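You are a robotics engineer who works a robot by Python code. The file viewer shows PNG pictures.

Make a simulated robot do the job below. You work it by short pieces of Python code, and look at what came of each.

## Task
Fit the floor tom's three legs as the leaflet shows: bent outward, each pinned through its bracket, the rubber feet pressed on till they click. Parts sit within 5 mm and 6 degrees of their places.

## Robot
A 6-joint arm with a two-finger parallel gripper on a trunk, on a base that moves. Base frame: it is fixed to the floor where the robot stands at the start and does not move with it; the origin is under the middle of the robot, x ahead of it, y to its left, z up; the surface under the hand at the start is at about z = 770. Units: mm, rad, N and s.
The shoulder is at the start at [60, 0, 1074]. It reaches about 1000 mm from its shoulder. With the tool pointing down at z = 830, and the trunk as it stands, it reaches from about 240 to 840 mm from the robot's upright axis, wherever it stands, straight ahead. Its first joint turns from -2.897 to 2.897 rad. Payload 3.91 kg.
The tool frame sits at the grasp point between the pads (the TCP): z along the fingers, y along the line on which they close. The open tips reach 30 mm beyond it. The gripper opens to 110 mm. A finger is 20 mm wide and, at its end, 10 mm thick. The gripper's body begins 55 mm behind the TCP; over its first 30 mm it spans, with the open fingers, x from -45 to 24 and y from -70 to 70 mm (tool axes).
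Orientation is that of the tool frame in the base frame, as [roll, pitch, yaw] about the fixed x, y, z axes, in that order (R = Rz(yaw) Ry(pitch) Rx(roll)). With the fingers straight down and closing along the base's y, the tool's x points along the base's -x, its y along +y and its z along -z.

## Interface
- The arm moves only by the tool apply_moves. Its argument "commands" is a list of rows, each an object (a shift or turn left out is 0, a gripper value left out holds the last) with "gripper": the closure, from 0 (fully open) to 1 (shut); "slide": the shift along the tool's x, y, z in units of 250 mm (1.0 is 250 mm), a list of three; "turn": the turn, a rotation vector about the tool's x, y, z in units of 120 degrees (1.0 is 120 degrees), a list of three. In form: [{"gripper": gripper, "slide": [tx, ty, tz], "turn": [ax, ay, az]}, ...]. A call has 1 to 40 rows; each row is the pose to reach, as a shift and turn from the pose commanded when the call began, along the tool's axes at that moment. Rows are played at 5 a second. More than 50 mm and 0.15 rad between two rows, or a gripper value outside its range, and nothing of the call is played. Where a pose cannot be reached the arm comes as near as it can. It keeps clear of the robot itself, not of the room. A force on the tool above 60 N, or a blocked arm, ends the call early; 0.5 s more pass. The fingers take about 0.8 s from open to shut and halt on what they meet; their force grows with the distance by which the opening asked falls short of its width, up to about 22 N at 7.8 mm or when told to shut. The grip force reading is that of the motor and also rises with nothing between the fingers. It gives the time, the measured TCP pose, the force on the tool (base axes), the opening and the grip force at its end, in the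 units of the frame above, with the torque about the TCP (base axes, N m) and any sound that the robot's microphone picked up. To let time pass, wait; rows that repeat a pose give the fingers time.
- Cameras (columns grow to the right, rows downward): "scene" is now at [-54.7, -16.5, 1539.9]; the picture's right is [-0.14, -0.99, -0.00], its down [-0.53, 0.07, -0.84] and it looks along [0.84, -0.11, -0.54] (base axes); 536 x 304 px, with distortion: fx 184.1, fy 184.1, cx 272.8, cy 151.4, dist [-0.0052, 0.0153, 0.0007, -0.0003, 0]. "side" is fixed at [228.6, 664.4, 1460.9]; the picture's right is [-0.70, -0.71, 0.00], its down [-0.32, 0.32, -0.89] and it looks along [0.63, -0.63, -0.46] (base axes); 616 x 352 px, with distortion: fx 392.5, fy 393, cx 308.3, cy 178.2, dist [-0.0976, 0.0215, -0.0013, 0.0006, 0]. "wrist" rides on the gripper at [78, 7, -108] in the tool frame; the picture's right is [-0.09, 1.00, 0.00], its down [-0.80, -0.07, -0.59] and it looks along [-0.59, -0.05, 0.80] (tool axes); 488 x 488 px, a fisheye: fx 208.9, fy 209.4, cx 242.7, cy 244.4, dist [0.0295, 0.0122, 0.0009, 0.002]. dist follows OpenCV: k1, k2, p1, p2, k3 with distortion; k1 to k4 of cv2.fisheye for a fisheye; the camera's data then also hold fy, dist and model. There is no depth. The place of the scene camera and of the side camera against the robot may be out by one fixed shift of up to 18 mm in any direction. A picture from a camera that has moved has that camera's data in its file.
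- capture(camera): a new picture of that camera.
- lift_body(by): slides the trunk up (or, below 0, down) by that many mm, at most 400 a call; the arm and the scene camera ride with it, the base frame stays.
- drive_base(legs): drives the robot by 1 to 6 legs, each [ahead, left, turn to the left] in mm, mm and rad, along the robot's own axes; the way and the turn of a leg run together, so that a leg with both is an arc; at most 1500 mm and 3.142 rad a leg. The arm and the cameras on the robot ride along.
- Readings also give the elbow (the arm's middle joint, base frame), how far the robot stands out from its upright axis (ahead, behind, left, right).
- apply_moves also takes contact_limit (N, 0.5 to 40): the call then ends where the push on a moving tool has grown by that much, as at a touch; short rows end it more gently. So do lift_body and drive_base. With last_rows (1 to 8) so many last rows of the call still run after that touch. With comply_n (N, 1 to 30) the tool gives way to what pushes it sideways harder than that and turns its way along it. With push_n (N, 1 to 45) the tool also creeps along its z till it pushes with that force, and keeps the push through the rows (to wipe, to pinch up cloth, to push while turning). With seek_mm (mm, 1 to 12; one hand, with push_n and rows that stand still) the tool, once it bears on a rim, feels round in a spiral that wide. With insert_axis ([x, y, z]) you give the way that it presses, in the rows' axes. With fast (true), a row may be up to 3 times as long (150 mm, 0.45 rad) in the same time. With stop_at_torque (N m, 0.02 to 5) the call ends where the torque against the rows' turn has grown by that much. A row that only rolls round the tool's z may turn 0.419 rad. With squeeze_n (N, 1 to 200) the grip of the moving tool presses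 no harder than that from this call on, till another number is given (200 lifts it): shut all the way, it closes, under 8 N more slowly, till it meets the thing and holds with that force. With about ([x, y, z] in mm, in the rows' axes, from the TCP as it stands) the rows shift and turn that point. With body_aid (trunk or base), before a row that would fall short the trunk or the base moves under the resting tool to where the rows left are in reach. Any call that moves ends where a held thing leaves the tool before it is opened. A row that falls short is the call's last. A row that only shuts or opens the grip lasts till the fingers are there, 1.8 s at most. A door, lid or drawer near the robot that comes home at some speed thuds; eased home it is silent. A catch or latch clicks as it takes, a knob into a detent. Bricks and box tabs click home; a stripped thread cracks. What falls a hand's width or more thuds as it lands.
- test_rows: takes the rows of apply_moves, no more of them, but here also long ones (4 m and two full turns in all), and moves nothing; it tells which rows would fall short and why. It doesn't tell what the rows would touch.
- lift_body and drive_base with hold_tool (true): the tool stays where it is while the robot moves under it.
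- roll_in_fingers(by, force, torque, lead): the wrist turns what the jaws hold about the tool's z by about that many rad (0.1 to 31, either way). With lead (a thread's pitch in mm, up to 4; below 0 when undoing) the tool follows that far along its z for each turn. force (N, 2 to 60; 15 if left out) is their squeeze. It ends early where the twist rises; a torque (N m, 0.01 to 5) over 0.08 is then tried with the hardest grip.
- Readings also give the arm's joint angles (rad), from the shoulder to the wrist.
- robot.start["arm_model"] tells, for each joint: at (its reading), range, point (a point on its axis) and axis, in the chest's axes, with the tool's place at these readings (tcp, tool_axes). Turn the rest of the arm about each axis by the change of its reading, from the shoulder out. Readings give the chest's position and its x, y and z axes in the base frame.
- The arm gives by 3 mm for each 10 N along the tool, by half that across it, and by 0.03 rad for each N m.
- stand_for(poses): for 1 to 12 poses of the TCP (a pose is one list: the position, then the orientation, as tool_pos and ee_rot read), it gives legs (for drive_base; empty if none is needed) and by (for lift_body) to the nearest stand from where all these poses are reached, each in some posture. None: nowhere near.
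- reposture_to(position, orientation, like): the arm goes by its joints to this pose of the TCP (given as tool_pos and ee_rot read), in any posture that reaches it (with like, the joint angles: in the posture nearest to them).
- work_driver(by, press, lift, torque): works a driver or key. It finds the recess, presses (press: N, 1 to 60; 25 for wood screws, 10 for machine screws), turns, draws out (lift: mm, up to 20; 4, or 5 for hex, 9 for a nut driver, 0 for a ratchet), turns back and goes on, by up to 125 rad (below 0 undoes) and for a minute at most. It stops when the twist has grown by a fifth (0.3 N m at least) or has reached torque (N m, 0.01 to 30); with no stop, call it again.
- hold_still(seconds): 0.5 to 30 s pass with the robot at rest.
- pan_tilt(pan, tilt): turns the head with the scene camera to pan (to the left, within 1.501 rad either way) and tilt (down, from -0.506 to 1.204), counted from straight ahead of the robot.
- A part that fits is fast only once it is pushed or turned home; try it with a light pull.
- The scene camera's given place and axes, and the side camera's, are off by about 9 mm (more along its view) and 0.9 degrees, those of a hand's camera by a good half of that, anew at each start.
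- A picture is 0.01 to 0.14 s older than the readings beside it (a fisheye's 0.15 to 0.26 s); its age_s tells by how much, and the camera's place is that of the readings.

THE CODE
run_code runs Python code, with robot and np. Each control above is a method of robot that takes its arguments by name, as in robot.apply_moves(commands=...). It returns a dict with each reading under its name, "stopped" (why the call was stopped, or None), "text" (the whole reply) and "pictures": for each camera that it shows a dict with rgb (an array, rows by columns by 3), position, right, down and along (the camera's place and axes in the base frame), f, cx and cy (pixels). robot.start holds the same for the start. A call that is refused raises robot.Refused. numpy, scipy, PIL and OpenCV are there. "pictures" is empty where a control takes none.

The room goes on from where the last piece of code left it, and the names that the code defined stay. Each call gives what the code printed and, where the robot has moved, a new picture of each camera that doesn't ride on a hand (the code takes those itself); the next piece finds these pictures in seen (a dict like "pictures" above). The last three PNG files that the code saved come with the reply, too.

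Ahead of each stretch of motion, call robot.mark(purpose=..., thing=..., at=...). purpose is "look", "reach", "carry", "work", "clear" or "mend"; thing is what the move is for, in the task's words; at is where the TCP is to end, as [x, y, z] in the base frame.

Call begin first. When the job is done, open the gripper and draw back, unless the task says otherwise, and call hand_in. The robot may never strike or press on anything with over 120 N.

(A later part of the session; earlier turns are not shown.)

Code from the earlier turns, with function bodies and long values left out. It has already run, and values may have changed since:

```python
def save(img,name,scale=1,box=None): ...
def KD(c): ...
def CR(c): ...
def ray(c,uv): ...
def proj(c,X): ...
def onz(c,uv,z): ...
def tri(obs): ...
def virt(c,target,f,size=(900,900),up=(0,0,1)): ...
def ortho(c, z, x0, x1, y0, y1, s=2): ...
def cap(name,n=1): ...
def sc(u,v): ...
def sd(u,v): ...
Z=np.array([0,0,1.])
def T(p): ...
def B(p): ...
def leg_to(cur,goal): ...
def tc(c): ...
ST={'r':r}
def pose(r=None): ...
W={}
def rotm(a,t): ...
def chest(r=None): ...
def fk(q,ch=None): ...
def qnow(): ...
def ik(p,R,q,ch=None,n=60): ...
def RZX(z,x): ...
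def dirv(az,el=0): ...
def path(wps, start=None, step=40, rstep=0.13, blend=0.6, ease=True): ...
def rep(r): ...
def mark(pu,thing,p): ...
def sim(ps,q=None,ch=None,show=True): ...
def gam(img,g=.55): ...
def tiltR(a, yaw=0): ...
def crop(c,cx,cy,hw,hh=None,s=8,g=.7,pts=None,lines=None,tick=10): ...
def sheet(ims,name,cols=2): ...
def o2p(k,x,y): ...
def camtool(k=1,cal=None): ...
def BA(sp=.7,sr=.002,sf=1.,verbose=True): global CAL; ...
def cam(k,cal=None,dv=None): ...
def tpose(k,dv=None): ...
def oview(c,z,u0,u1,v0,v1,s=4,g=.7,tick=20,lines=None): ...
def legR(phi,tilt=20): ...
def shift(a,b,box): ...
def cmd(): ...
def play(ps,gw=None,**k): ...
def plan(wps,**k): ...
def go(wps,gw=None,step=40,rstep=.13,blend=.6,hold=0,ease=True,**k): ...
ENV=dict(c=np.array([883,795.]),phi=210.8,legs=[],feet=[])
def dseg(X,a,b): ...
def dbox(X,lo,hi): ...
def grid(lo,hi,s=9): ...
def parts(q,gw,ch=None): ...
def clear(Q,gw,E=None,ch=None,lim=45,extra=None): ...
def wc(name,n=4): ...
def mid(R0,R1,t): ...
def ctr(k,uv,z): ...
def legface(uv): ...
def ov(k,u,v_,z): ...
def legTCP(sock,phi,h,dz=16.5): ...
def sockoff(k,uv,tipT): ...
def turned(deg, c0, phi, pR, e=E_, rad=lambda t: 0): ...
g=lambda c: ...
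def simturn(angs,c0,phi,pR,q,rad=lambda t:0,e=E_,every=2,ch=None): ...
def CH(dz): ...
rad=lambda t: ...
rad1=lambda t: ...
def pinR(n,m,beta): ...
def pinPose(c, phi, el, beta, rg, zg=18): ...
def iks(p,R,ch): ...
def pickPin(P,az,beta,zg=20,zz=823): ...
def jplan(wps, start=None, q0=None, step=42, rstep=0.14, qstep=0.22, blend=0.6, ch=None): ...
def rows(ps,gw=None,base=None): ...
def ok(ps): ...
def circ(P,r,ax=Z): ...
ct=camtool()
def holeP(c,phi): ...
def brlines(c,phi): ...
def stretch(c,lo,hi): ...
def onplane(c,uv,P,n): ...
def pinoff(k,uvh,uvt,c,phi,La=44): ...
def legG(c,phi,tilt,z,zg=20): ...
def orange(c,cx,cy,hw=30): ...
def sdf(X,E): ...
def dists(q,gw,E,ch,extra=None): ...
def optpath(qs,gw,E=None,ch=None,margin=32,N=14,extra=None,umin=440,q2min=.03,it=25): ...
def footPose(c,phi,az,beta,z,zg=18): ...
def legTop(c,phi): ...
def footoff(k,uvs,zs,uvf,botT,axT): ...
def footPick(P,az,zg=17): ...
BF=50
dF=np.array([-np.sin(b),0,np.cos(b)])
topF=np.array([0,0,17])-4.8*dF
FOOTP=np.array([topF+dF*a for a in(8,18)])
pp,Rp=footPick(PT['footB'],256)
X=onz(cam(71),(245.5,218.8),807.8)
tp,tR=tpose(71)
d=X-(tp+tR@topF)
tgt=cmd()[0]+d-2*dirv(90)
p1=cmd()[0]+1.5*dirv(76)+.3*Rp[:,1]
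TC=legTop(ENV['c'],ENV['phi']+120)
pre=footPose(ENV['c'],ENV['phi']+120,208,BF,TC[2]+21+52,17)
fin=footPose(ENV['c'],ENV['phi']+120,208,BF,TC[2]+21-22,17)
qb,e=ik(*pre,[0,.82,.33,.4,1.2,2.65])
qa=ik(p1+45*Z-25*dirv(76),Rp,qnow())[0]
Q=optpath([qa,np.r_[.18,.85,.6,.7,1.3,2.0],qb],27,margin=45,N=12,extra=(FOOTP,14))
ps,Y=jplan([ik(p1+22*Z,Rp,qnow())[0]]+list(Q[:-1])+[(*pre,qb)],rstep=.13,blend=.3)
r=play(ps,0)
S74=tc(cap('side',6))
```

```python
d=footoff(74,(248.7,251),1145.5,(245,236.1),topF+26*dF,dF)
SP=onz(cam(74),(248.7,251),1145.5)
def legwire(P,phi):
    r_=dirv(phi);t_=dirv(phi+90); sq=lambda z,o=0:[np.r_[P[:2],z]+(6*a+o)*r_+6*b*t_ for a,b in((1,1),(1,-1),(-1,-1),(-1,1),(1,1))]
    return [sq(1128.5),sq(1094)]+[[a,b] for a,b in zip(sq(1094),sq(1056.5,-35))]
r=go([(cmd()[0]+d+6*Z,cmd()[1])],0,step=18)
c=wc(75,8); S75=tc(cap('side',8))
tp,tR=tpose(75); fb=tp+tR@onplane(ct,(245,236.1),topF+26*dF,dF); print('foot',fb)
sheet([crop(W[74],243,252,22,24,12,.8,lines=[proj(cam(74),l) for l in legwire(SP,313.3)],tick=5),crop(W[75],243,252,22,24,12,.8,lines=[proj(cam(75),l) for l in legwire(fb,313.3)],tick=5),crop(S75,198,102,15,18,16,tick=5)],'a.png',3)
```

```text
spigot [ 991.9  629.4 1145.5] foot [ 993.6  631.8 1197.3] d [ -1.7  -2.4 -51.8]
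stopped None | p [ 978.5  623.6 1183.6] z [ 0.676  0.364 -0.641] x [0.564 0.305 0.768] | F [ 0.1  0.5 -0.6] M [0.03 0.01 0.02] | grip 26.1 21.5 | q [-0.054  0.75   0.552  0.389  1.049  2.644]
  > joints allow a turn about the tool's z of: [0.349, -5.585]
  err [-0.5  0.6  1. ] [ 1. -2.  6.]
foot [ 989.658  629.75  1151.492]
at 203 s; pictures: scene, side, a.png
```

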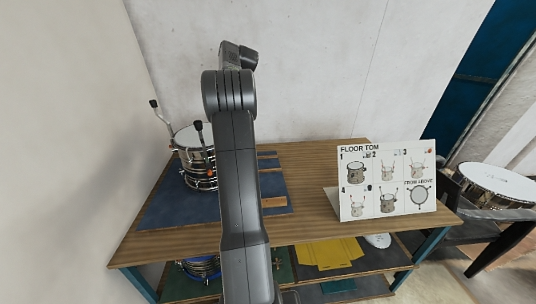

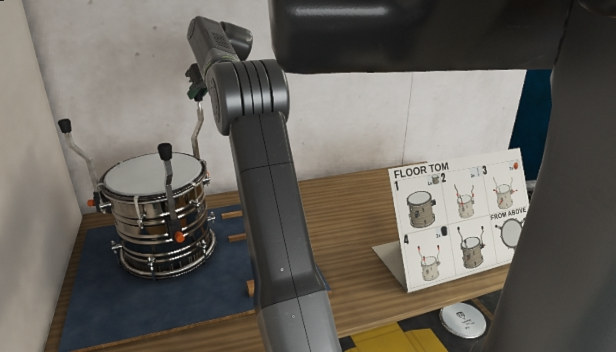

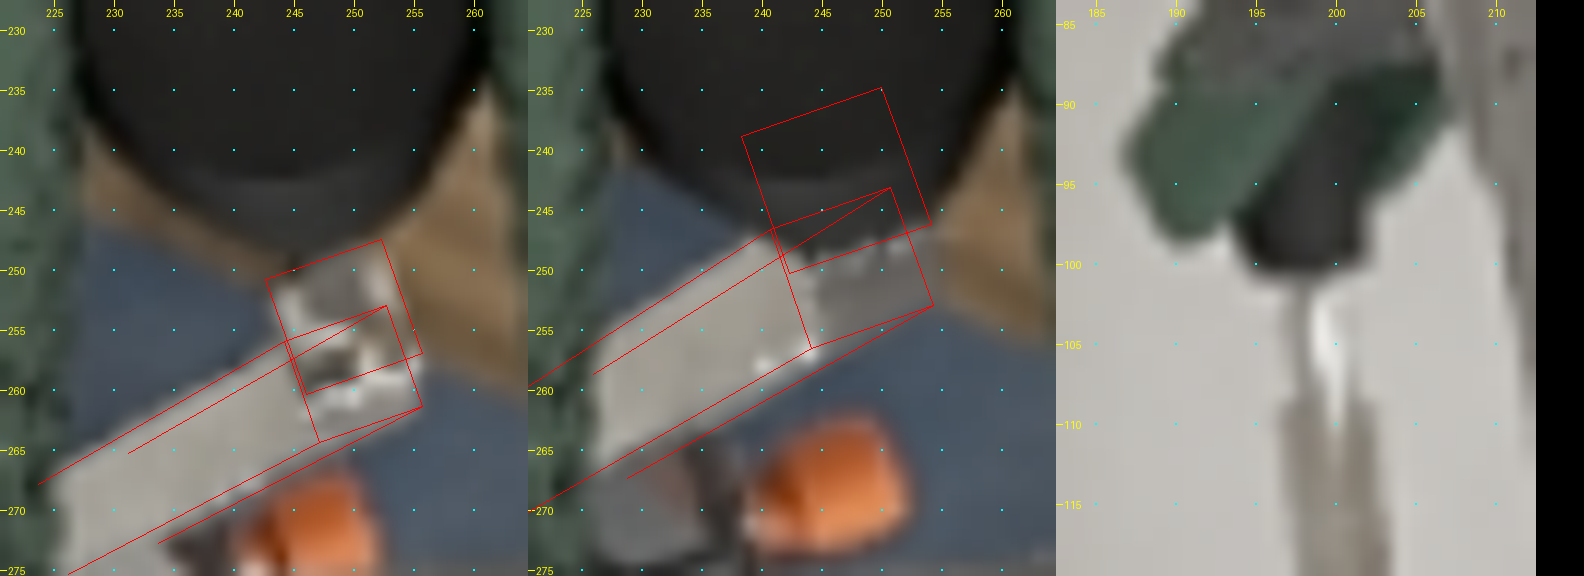

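```python
R=cmd()[1]; p1=cmd()[0]+.8*R[:,1]; mark('work','rubber foot',p1-22*Z)
ps=[(p1-Z*a,R) for a in np.linspace(2.5,30,10)]
r=play(ps,0,contact_limit=12); sank=fk(W[75]['q'],CH(-128))[0][2]-fk(qnow(),CH(-128))[0][2]; print('sank',sank)
c=wc(76,6); S76=tc(cap('side',6))
sheet([crop(W[76],245,243,30,35,10,.8,tick=5),crop(S76,198,102,15,18,16,tick=5)],'a.png')
```

```text
stopped stopped in row 10: the force on the tool changed by as much as was asked; the commanded pose now lies on the row's line, as far along as the tool got | p [ 980.6  624.6 1163.5] z [ 0.679  0.367 -0.636] x [0.561 0.3   0.771] | F [0.3 1.  2.4] M [0.18 0.03 0.  ] | grip 26.1 22.7 | q [-0.052  0.754  0.602  0.408  0.995  2.615]
  > joints allow a turn about the tool's z of: [0.349, -5.585]
  > heard: snap
  > stopped in row 10: the force on the tool changed by as much as was asked; the commanded pose now lies on the row's line, as far along as the tool got
  err [ 1.3  2.4 10.9] [ 6. -6.  5.]
sank 20.994104575026995
at 206 s; pictures: scene, side, a.png
```

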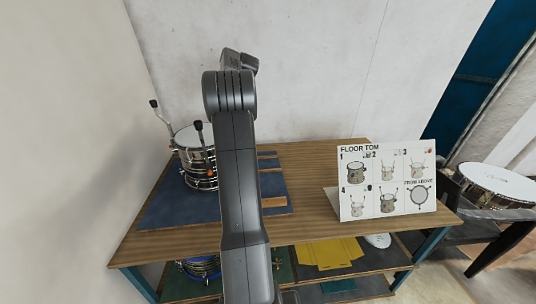

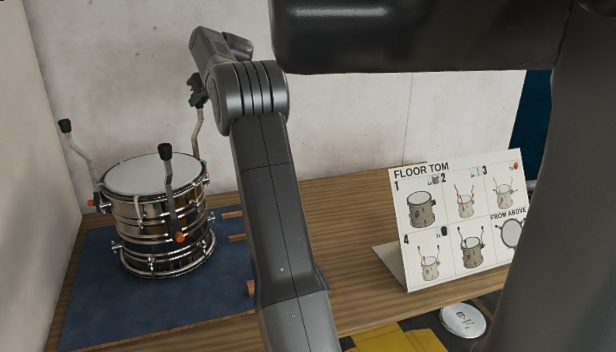

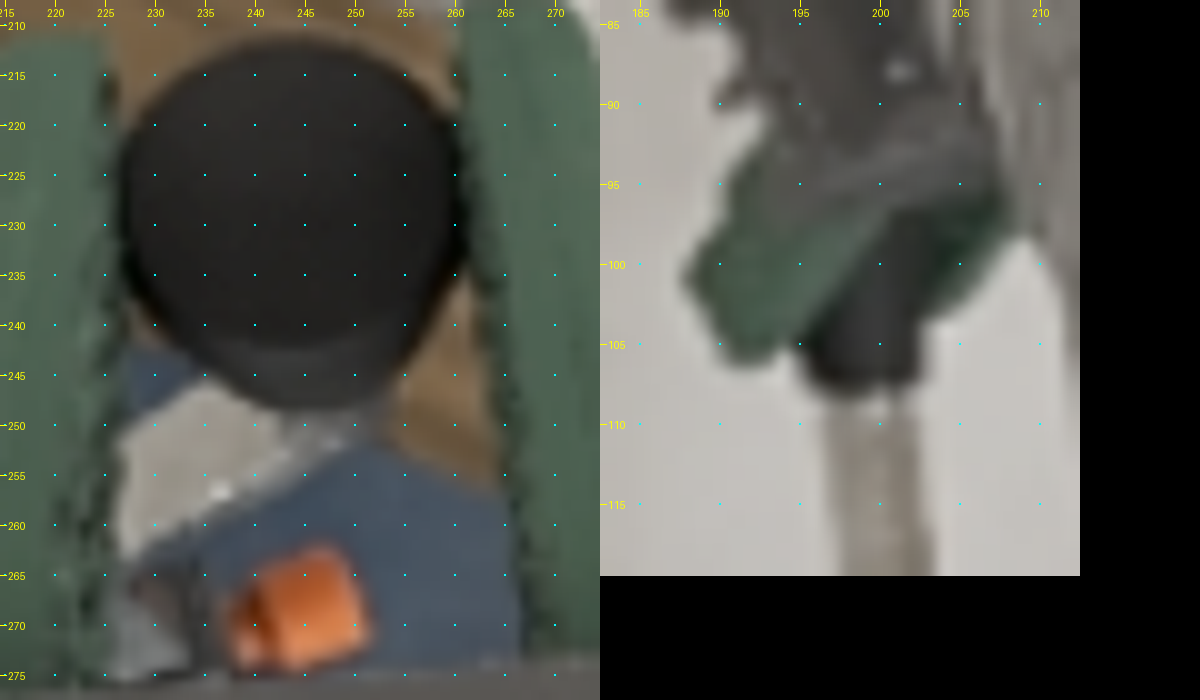

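```python
ST['cmd']=(p1-21.5*Z,R); p,R=cmd()
r=play([(p+Z*a,R) for a in(1.5,3,4.2,5.4,6.5)],0,contact_limit=6)
rise=fk(qnow(),CH(-128))[0][2]-fk(W[76]['q'],CH(-128))[0][2]; print('rise',rise)
assert r['stopped'] and rise<4
ENV['feet']='ABC'; ST['cmd']=(np.r_[p[:2],pose()[0][2]-1],R); p=cmd()[0]-Z
end=(np.array([770,520,1170.]),pinR(-Z,dirv(225),45))
ps,Y=jplan([(p-55*R[:,2],R),end],rstep=.12); clear(Y[1:],[44]*2+[110]*len(Y),lim=90)
assert ok(ps)
mark('clear','floor tom',end[0]); r=play([(p,R)],46)
r=play(ps,[46]*3+[110]*(len(ps)-3))
c=wc(77,8); save(c['rgb'],'w.png',2); S77=tc(cap('side',8)); H77=tc(cap('scene',8))
sheet([crop(S77,140,185,95,100,5,.8,tick=50),crop(H77,195,145,55,60,8,.8,tick=50)],'a.png')
```

```text
stopped stopped in row 5: the force on the tool changed by as much as was asked; the commanded pose now lies on the row's line, as far along as the tool got | p [ 981.5  623.6 1164.7] z [ 0.67   0.365 -0.647] x [0.571 0.305 0.762] | F [-1.1  1.2 -3. ] M [ 0.05 -0.01 -0.01] | grip 25.8 21.9 | q [-0.054  0.757  0.588  0.4    1.014  2.625]
  > joints allow a turn about the tool's z of: [0.349, -5.585]
  > stopped in row 5: the force on the tool changed by as much as was asked; the commanded pose now lies on the row's line, as far along as the tool got
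  err [ 2.1  1.3 -2.9] [1. 7. 6.]
rise 2.1773295032110127
  clear: fing-footC 24@0, fing-legC 35@0
8 rows: every row is in reach
stopped None | p [ 980.7  623.1 1164.9] z [ 0.677  0.363 -0.64 ] x [0.563 0.305 0.768] | F [-0.4  0.1  0. ] M [-0.01  0.02 -0.02] | grip 46.0 0.0 | q [-0.052  0.756  0.595  0.403  1.004  2.618]
  > joints allow a turn about the tool's z of: [0.349, -5.585]
  err [1.4 0.8 2.2] [ 0. -4.  5.]
stopped None | p [ 770.6  521.  1171.3] z [ 0.502  0.502 -0.704] x [0.495 0.5   0.71 ] | F [-0.7 -0.2 -0.2] M [-0.03  0.01 -0.01] | grip 110.1 0.0 | q [0.23  0.377 1.075 0.681 1.281 2.058]
  > joints allow a turn about the tool's z of: [0.873, -5.061]
  err [0.6 1.  1.3] [ 1. -5.  2.]
at 210 s; pictures: scene, side, w.png, a.png
```

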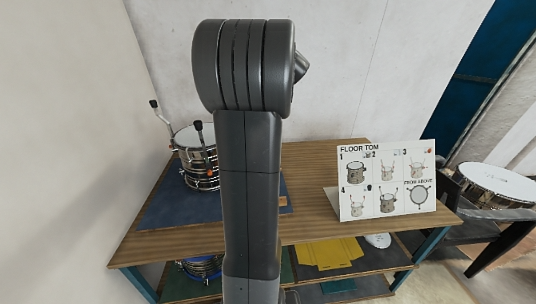

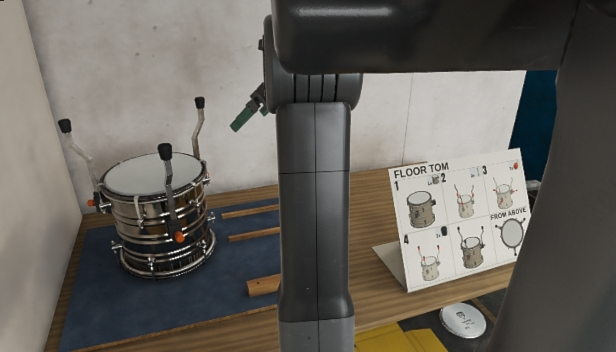

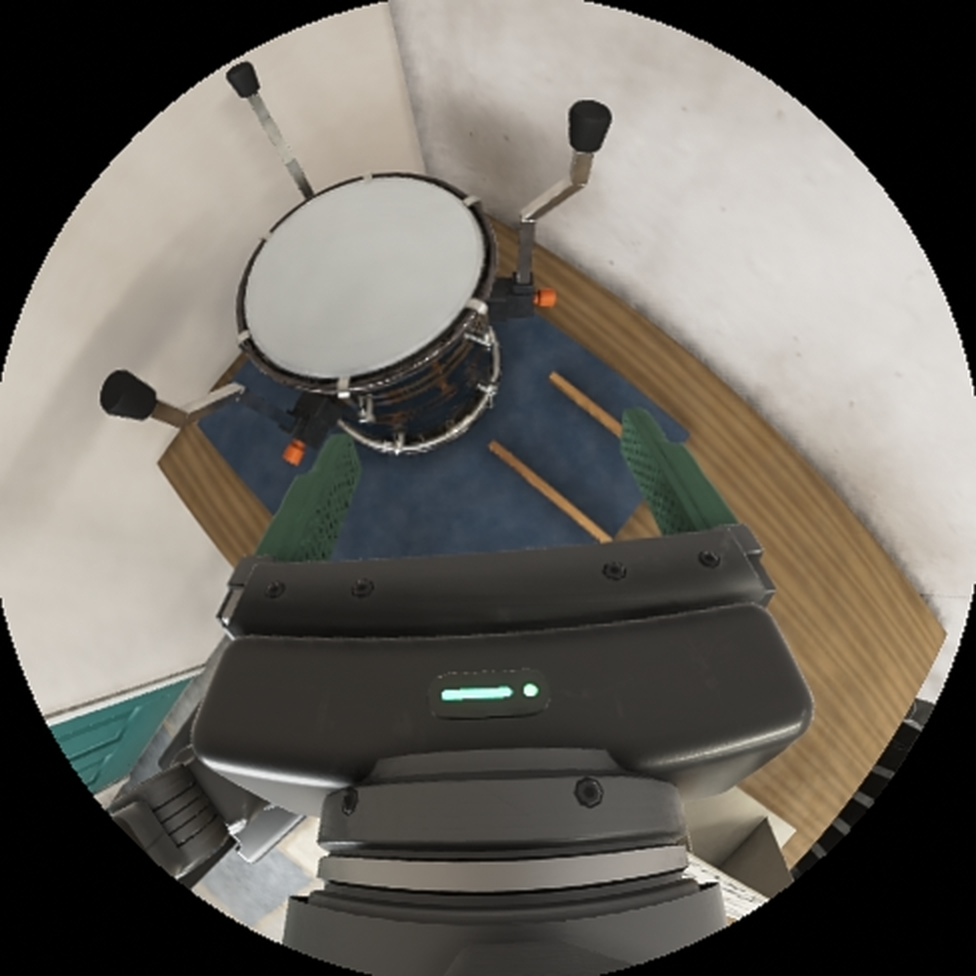

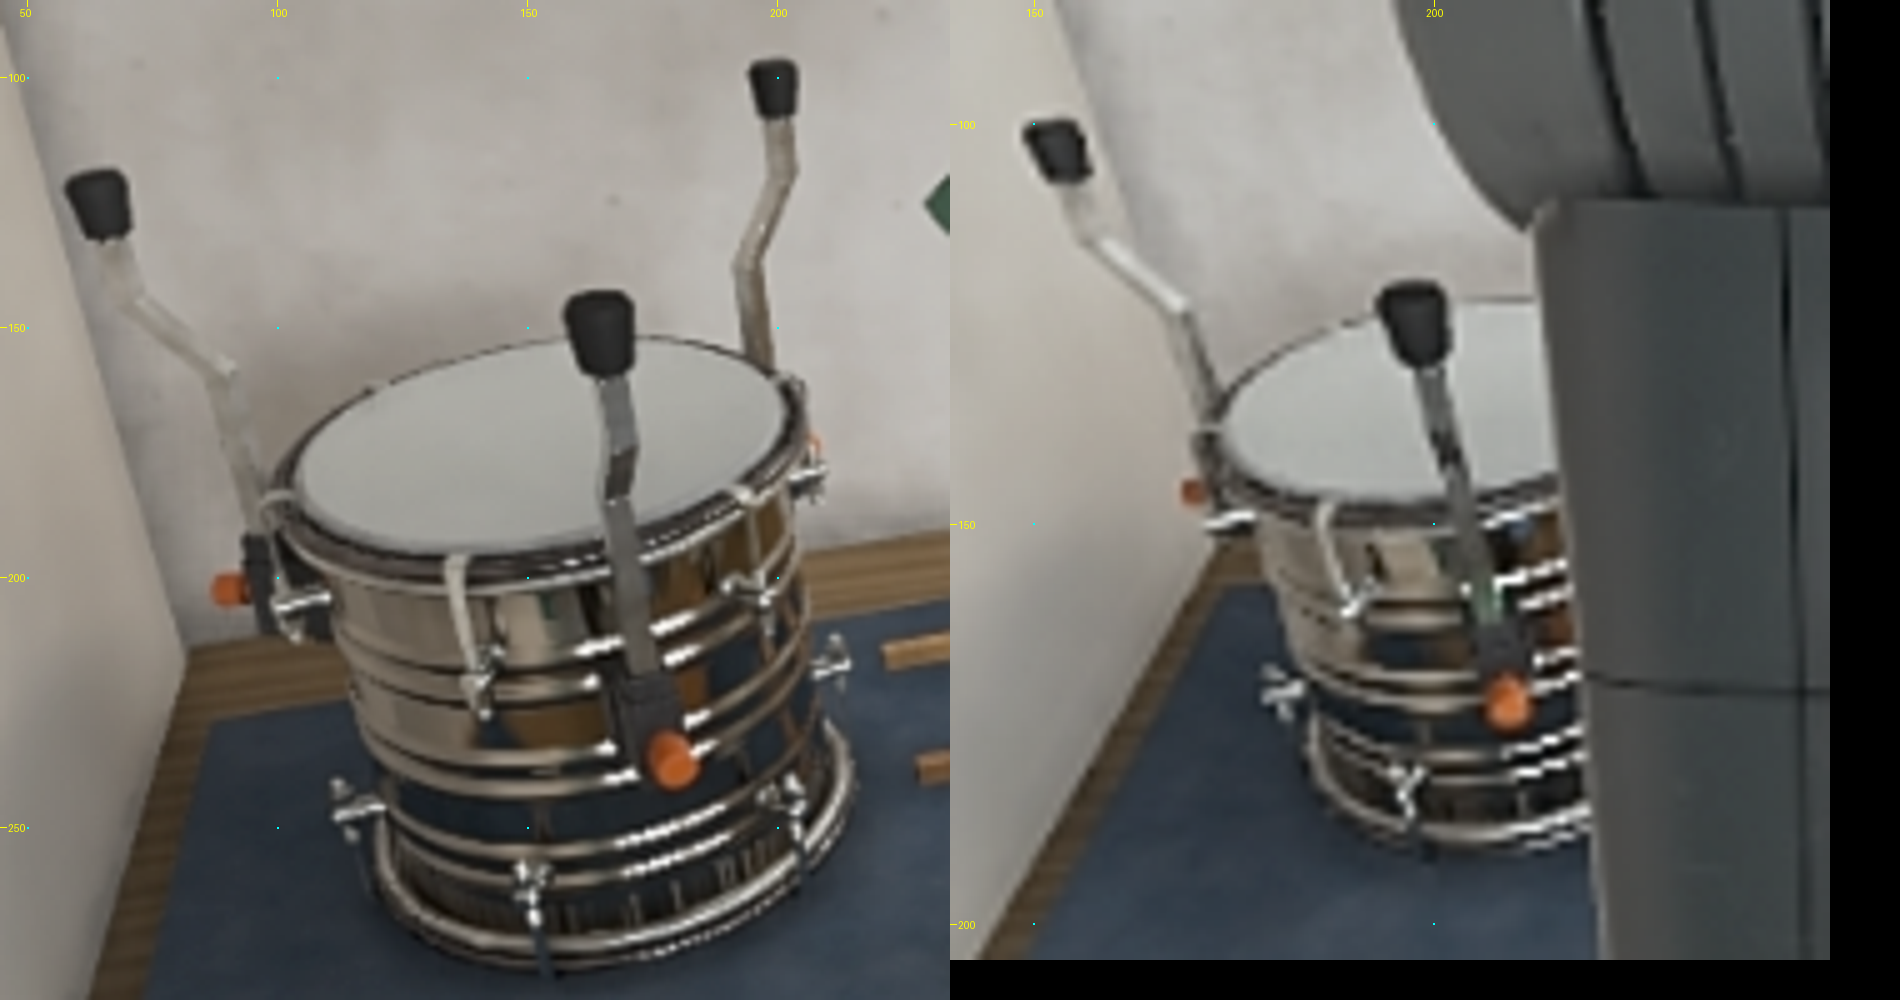

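```python
from PIL import Image
import numpy as np
out=[]
for c,s in (("side",2),("scene",2),("wrist",2)):
    r=robot.capture(camera=c)
    p=r["pictures"][c]
    im=Image.fromarray(np.asarray(p["rgb"]).astype(np.uint8))
    im=im.resize((im.width*s,im.height*s),Image.LANCZOS)
    im.save(f"final_{c}.png")
print(r["text"][:1200])
```

```text
taken
at 210 s; pictures: final_side.png, final_scene.png, final_wrist.png
```

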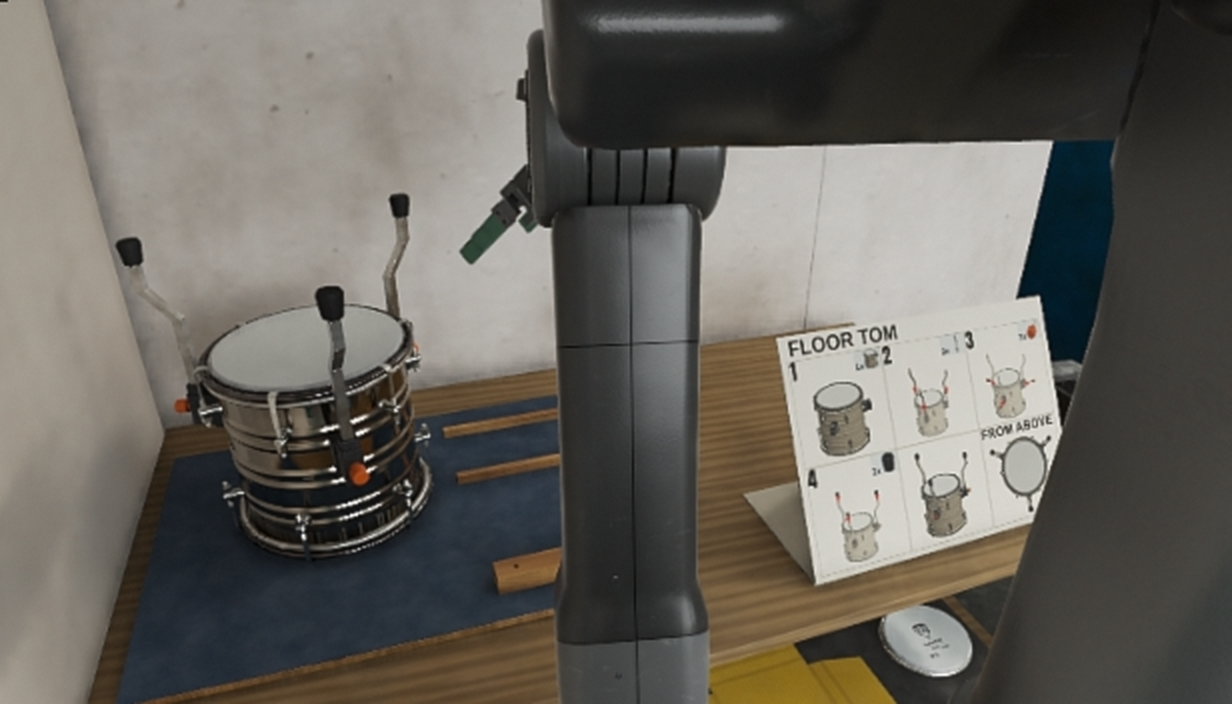

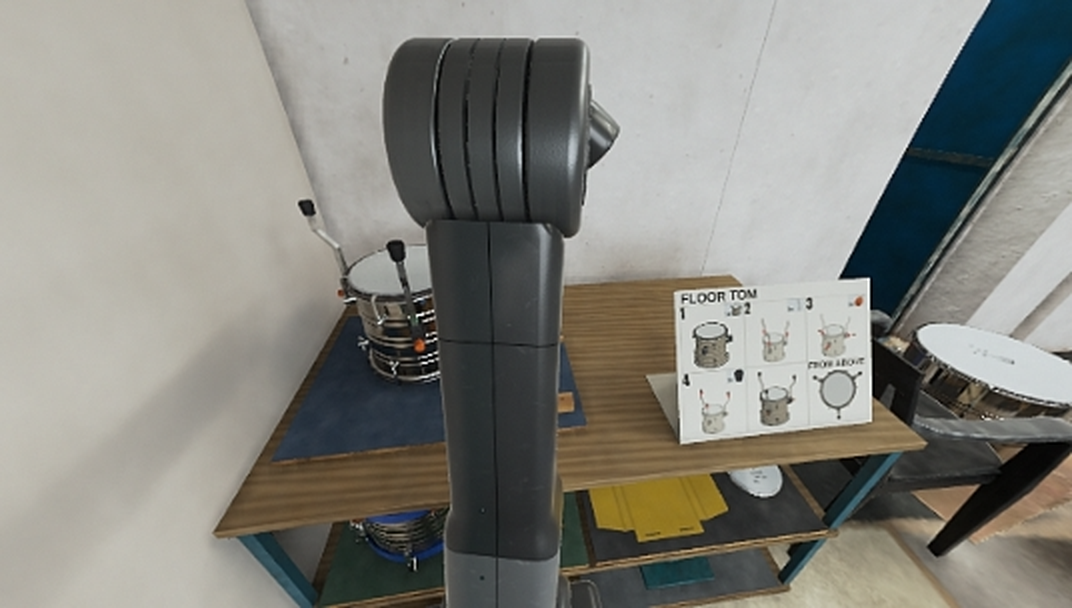

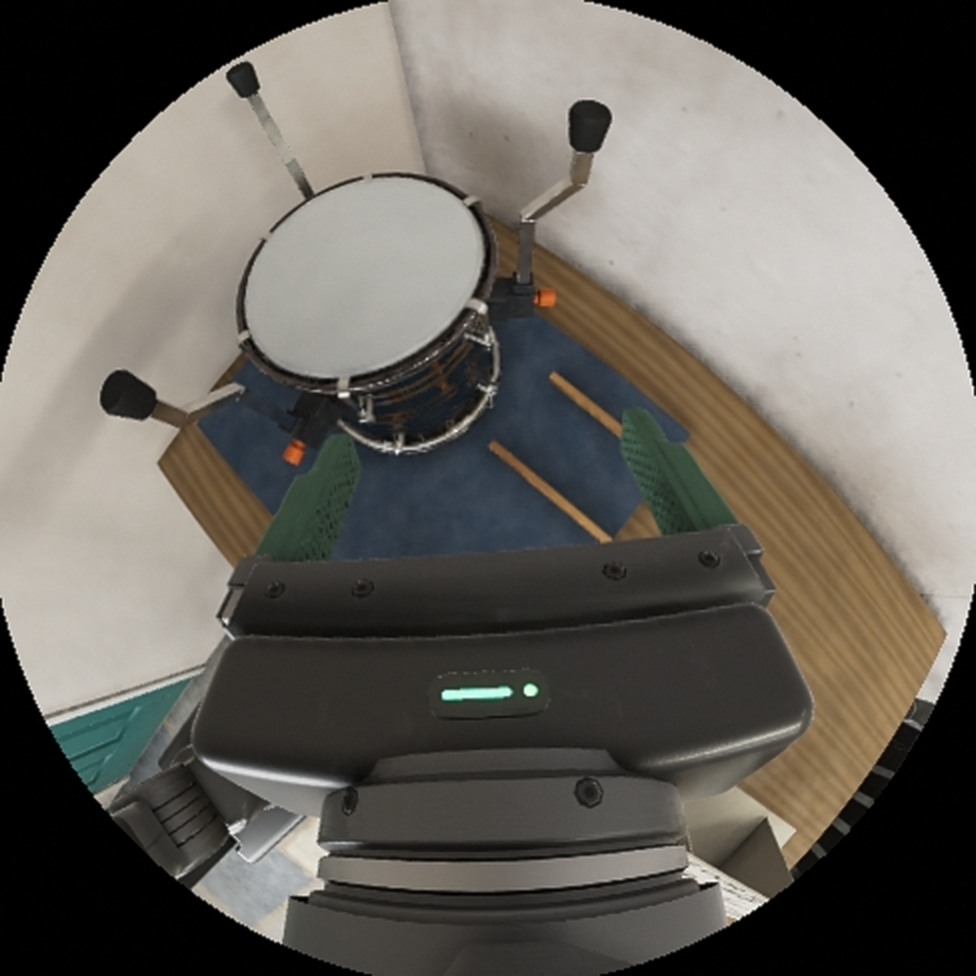

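Request:
hand_in()

```text
Handed in.
```

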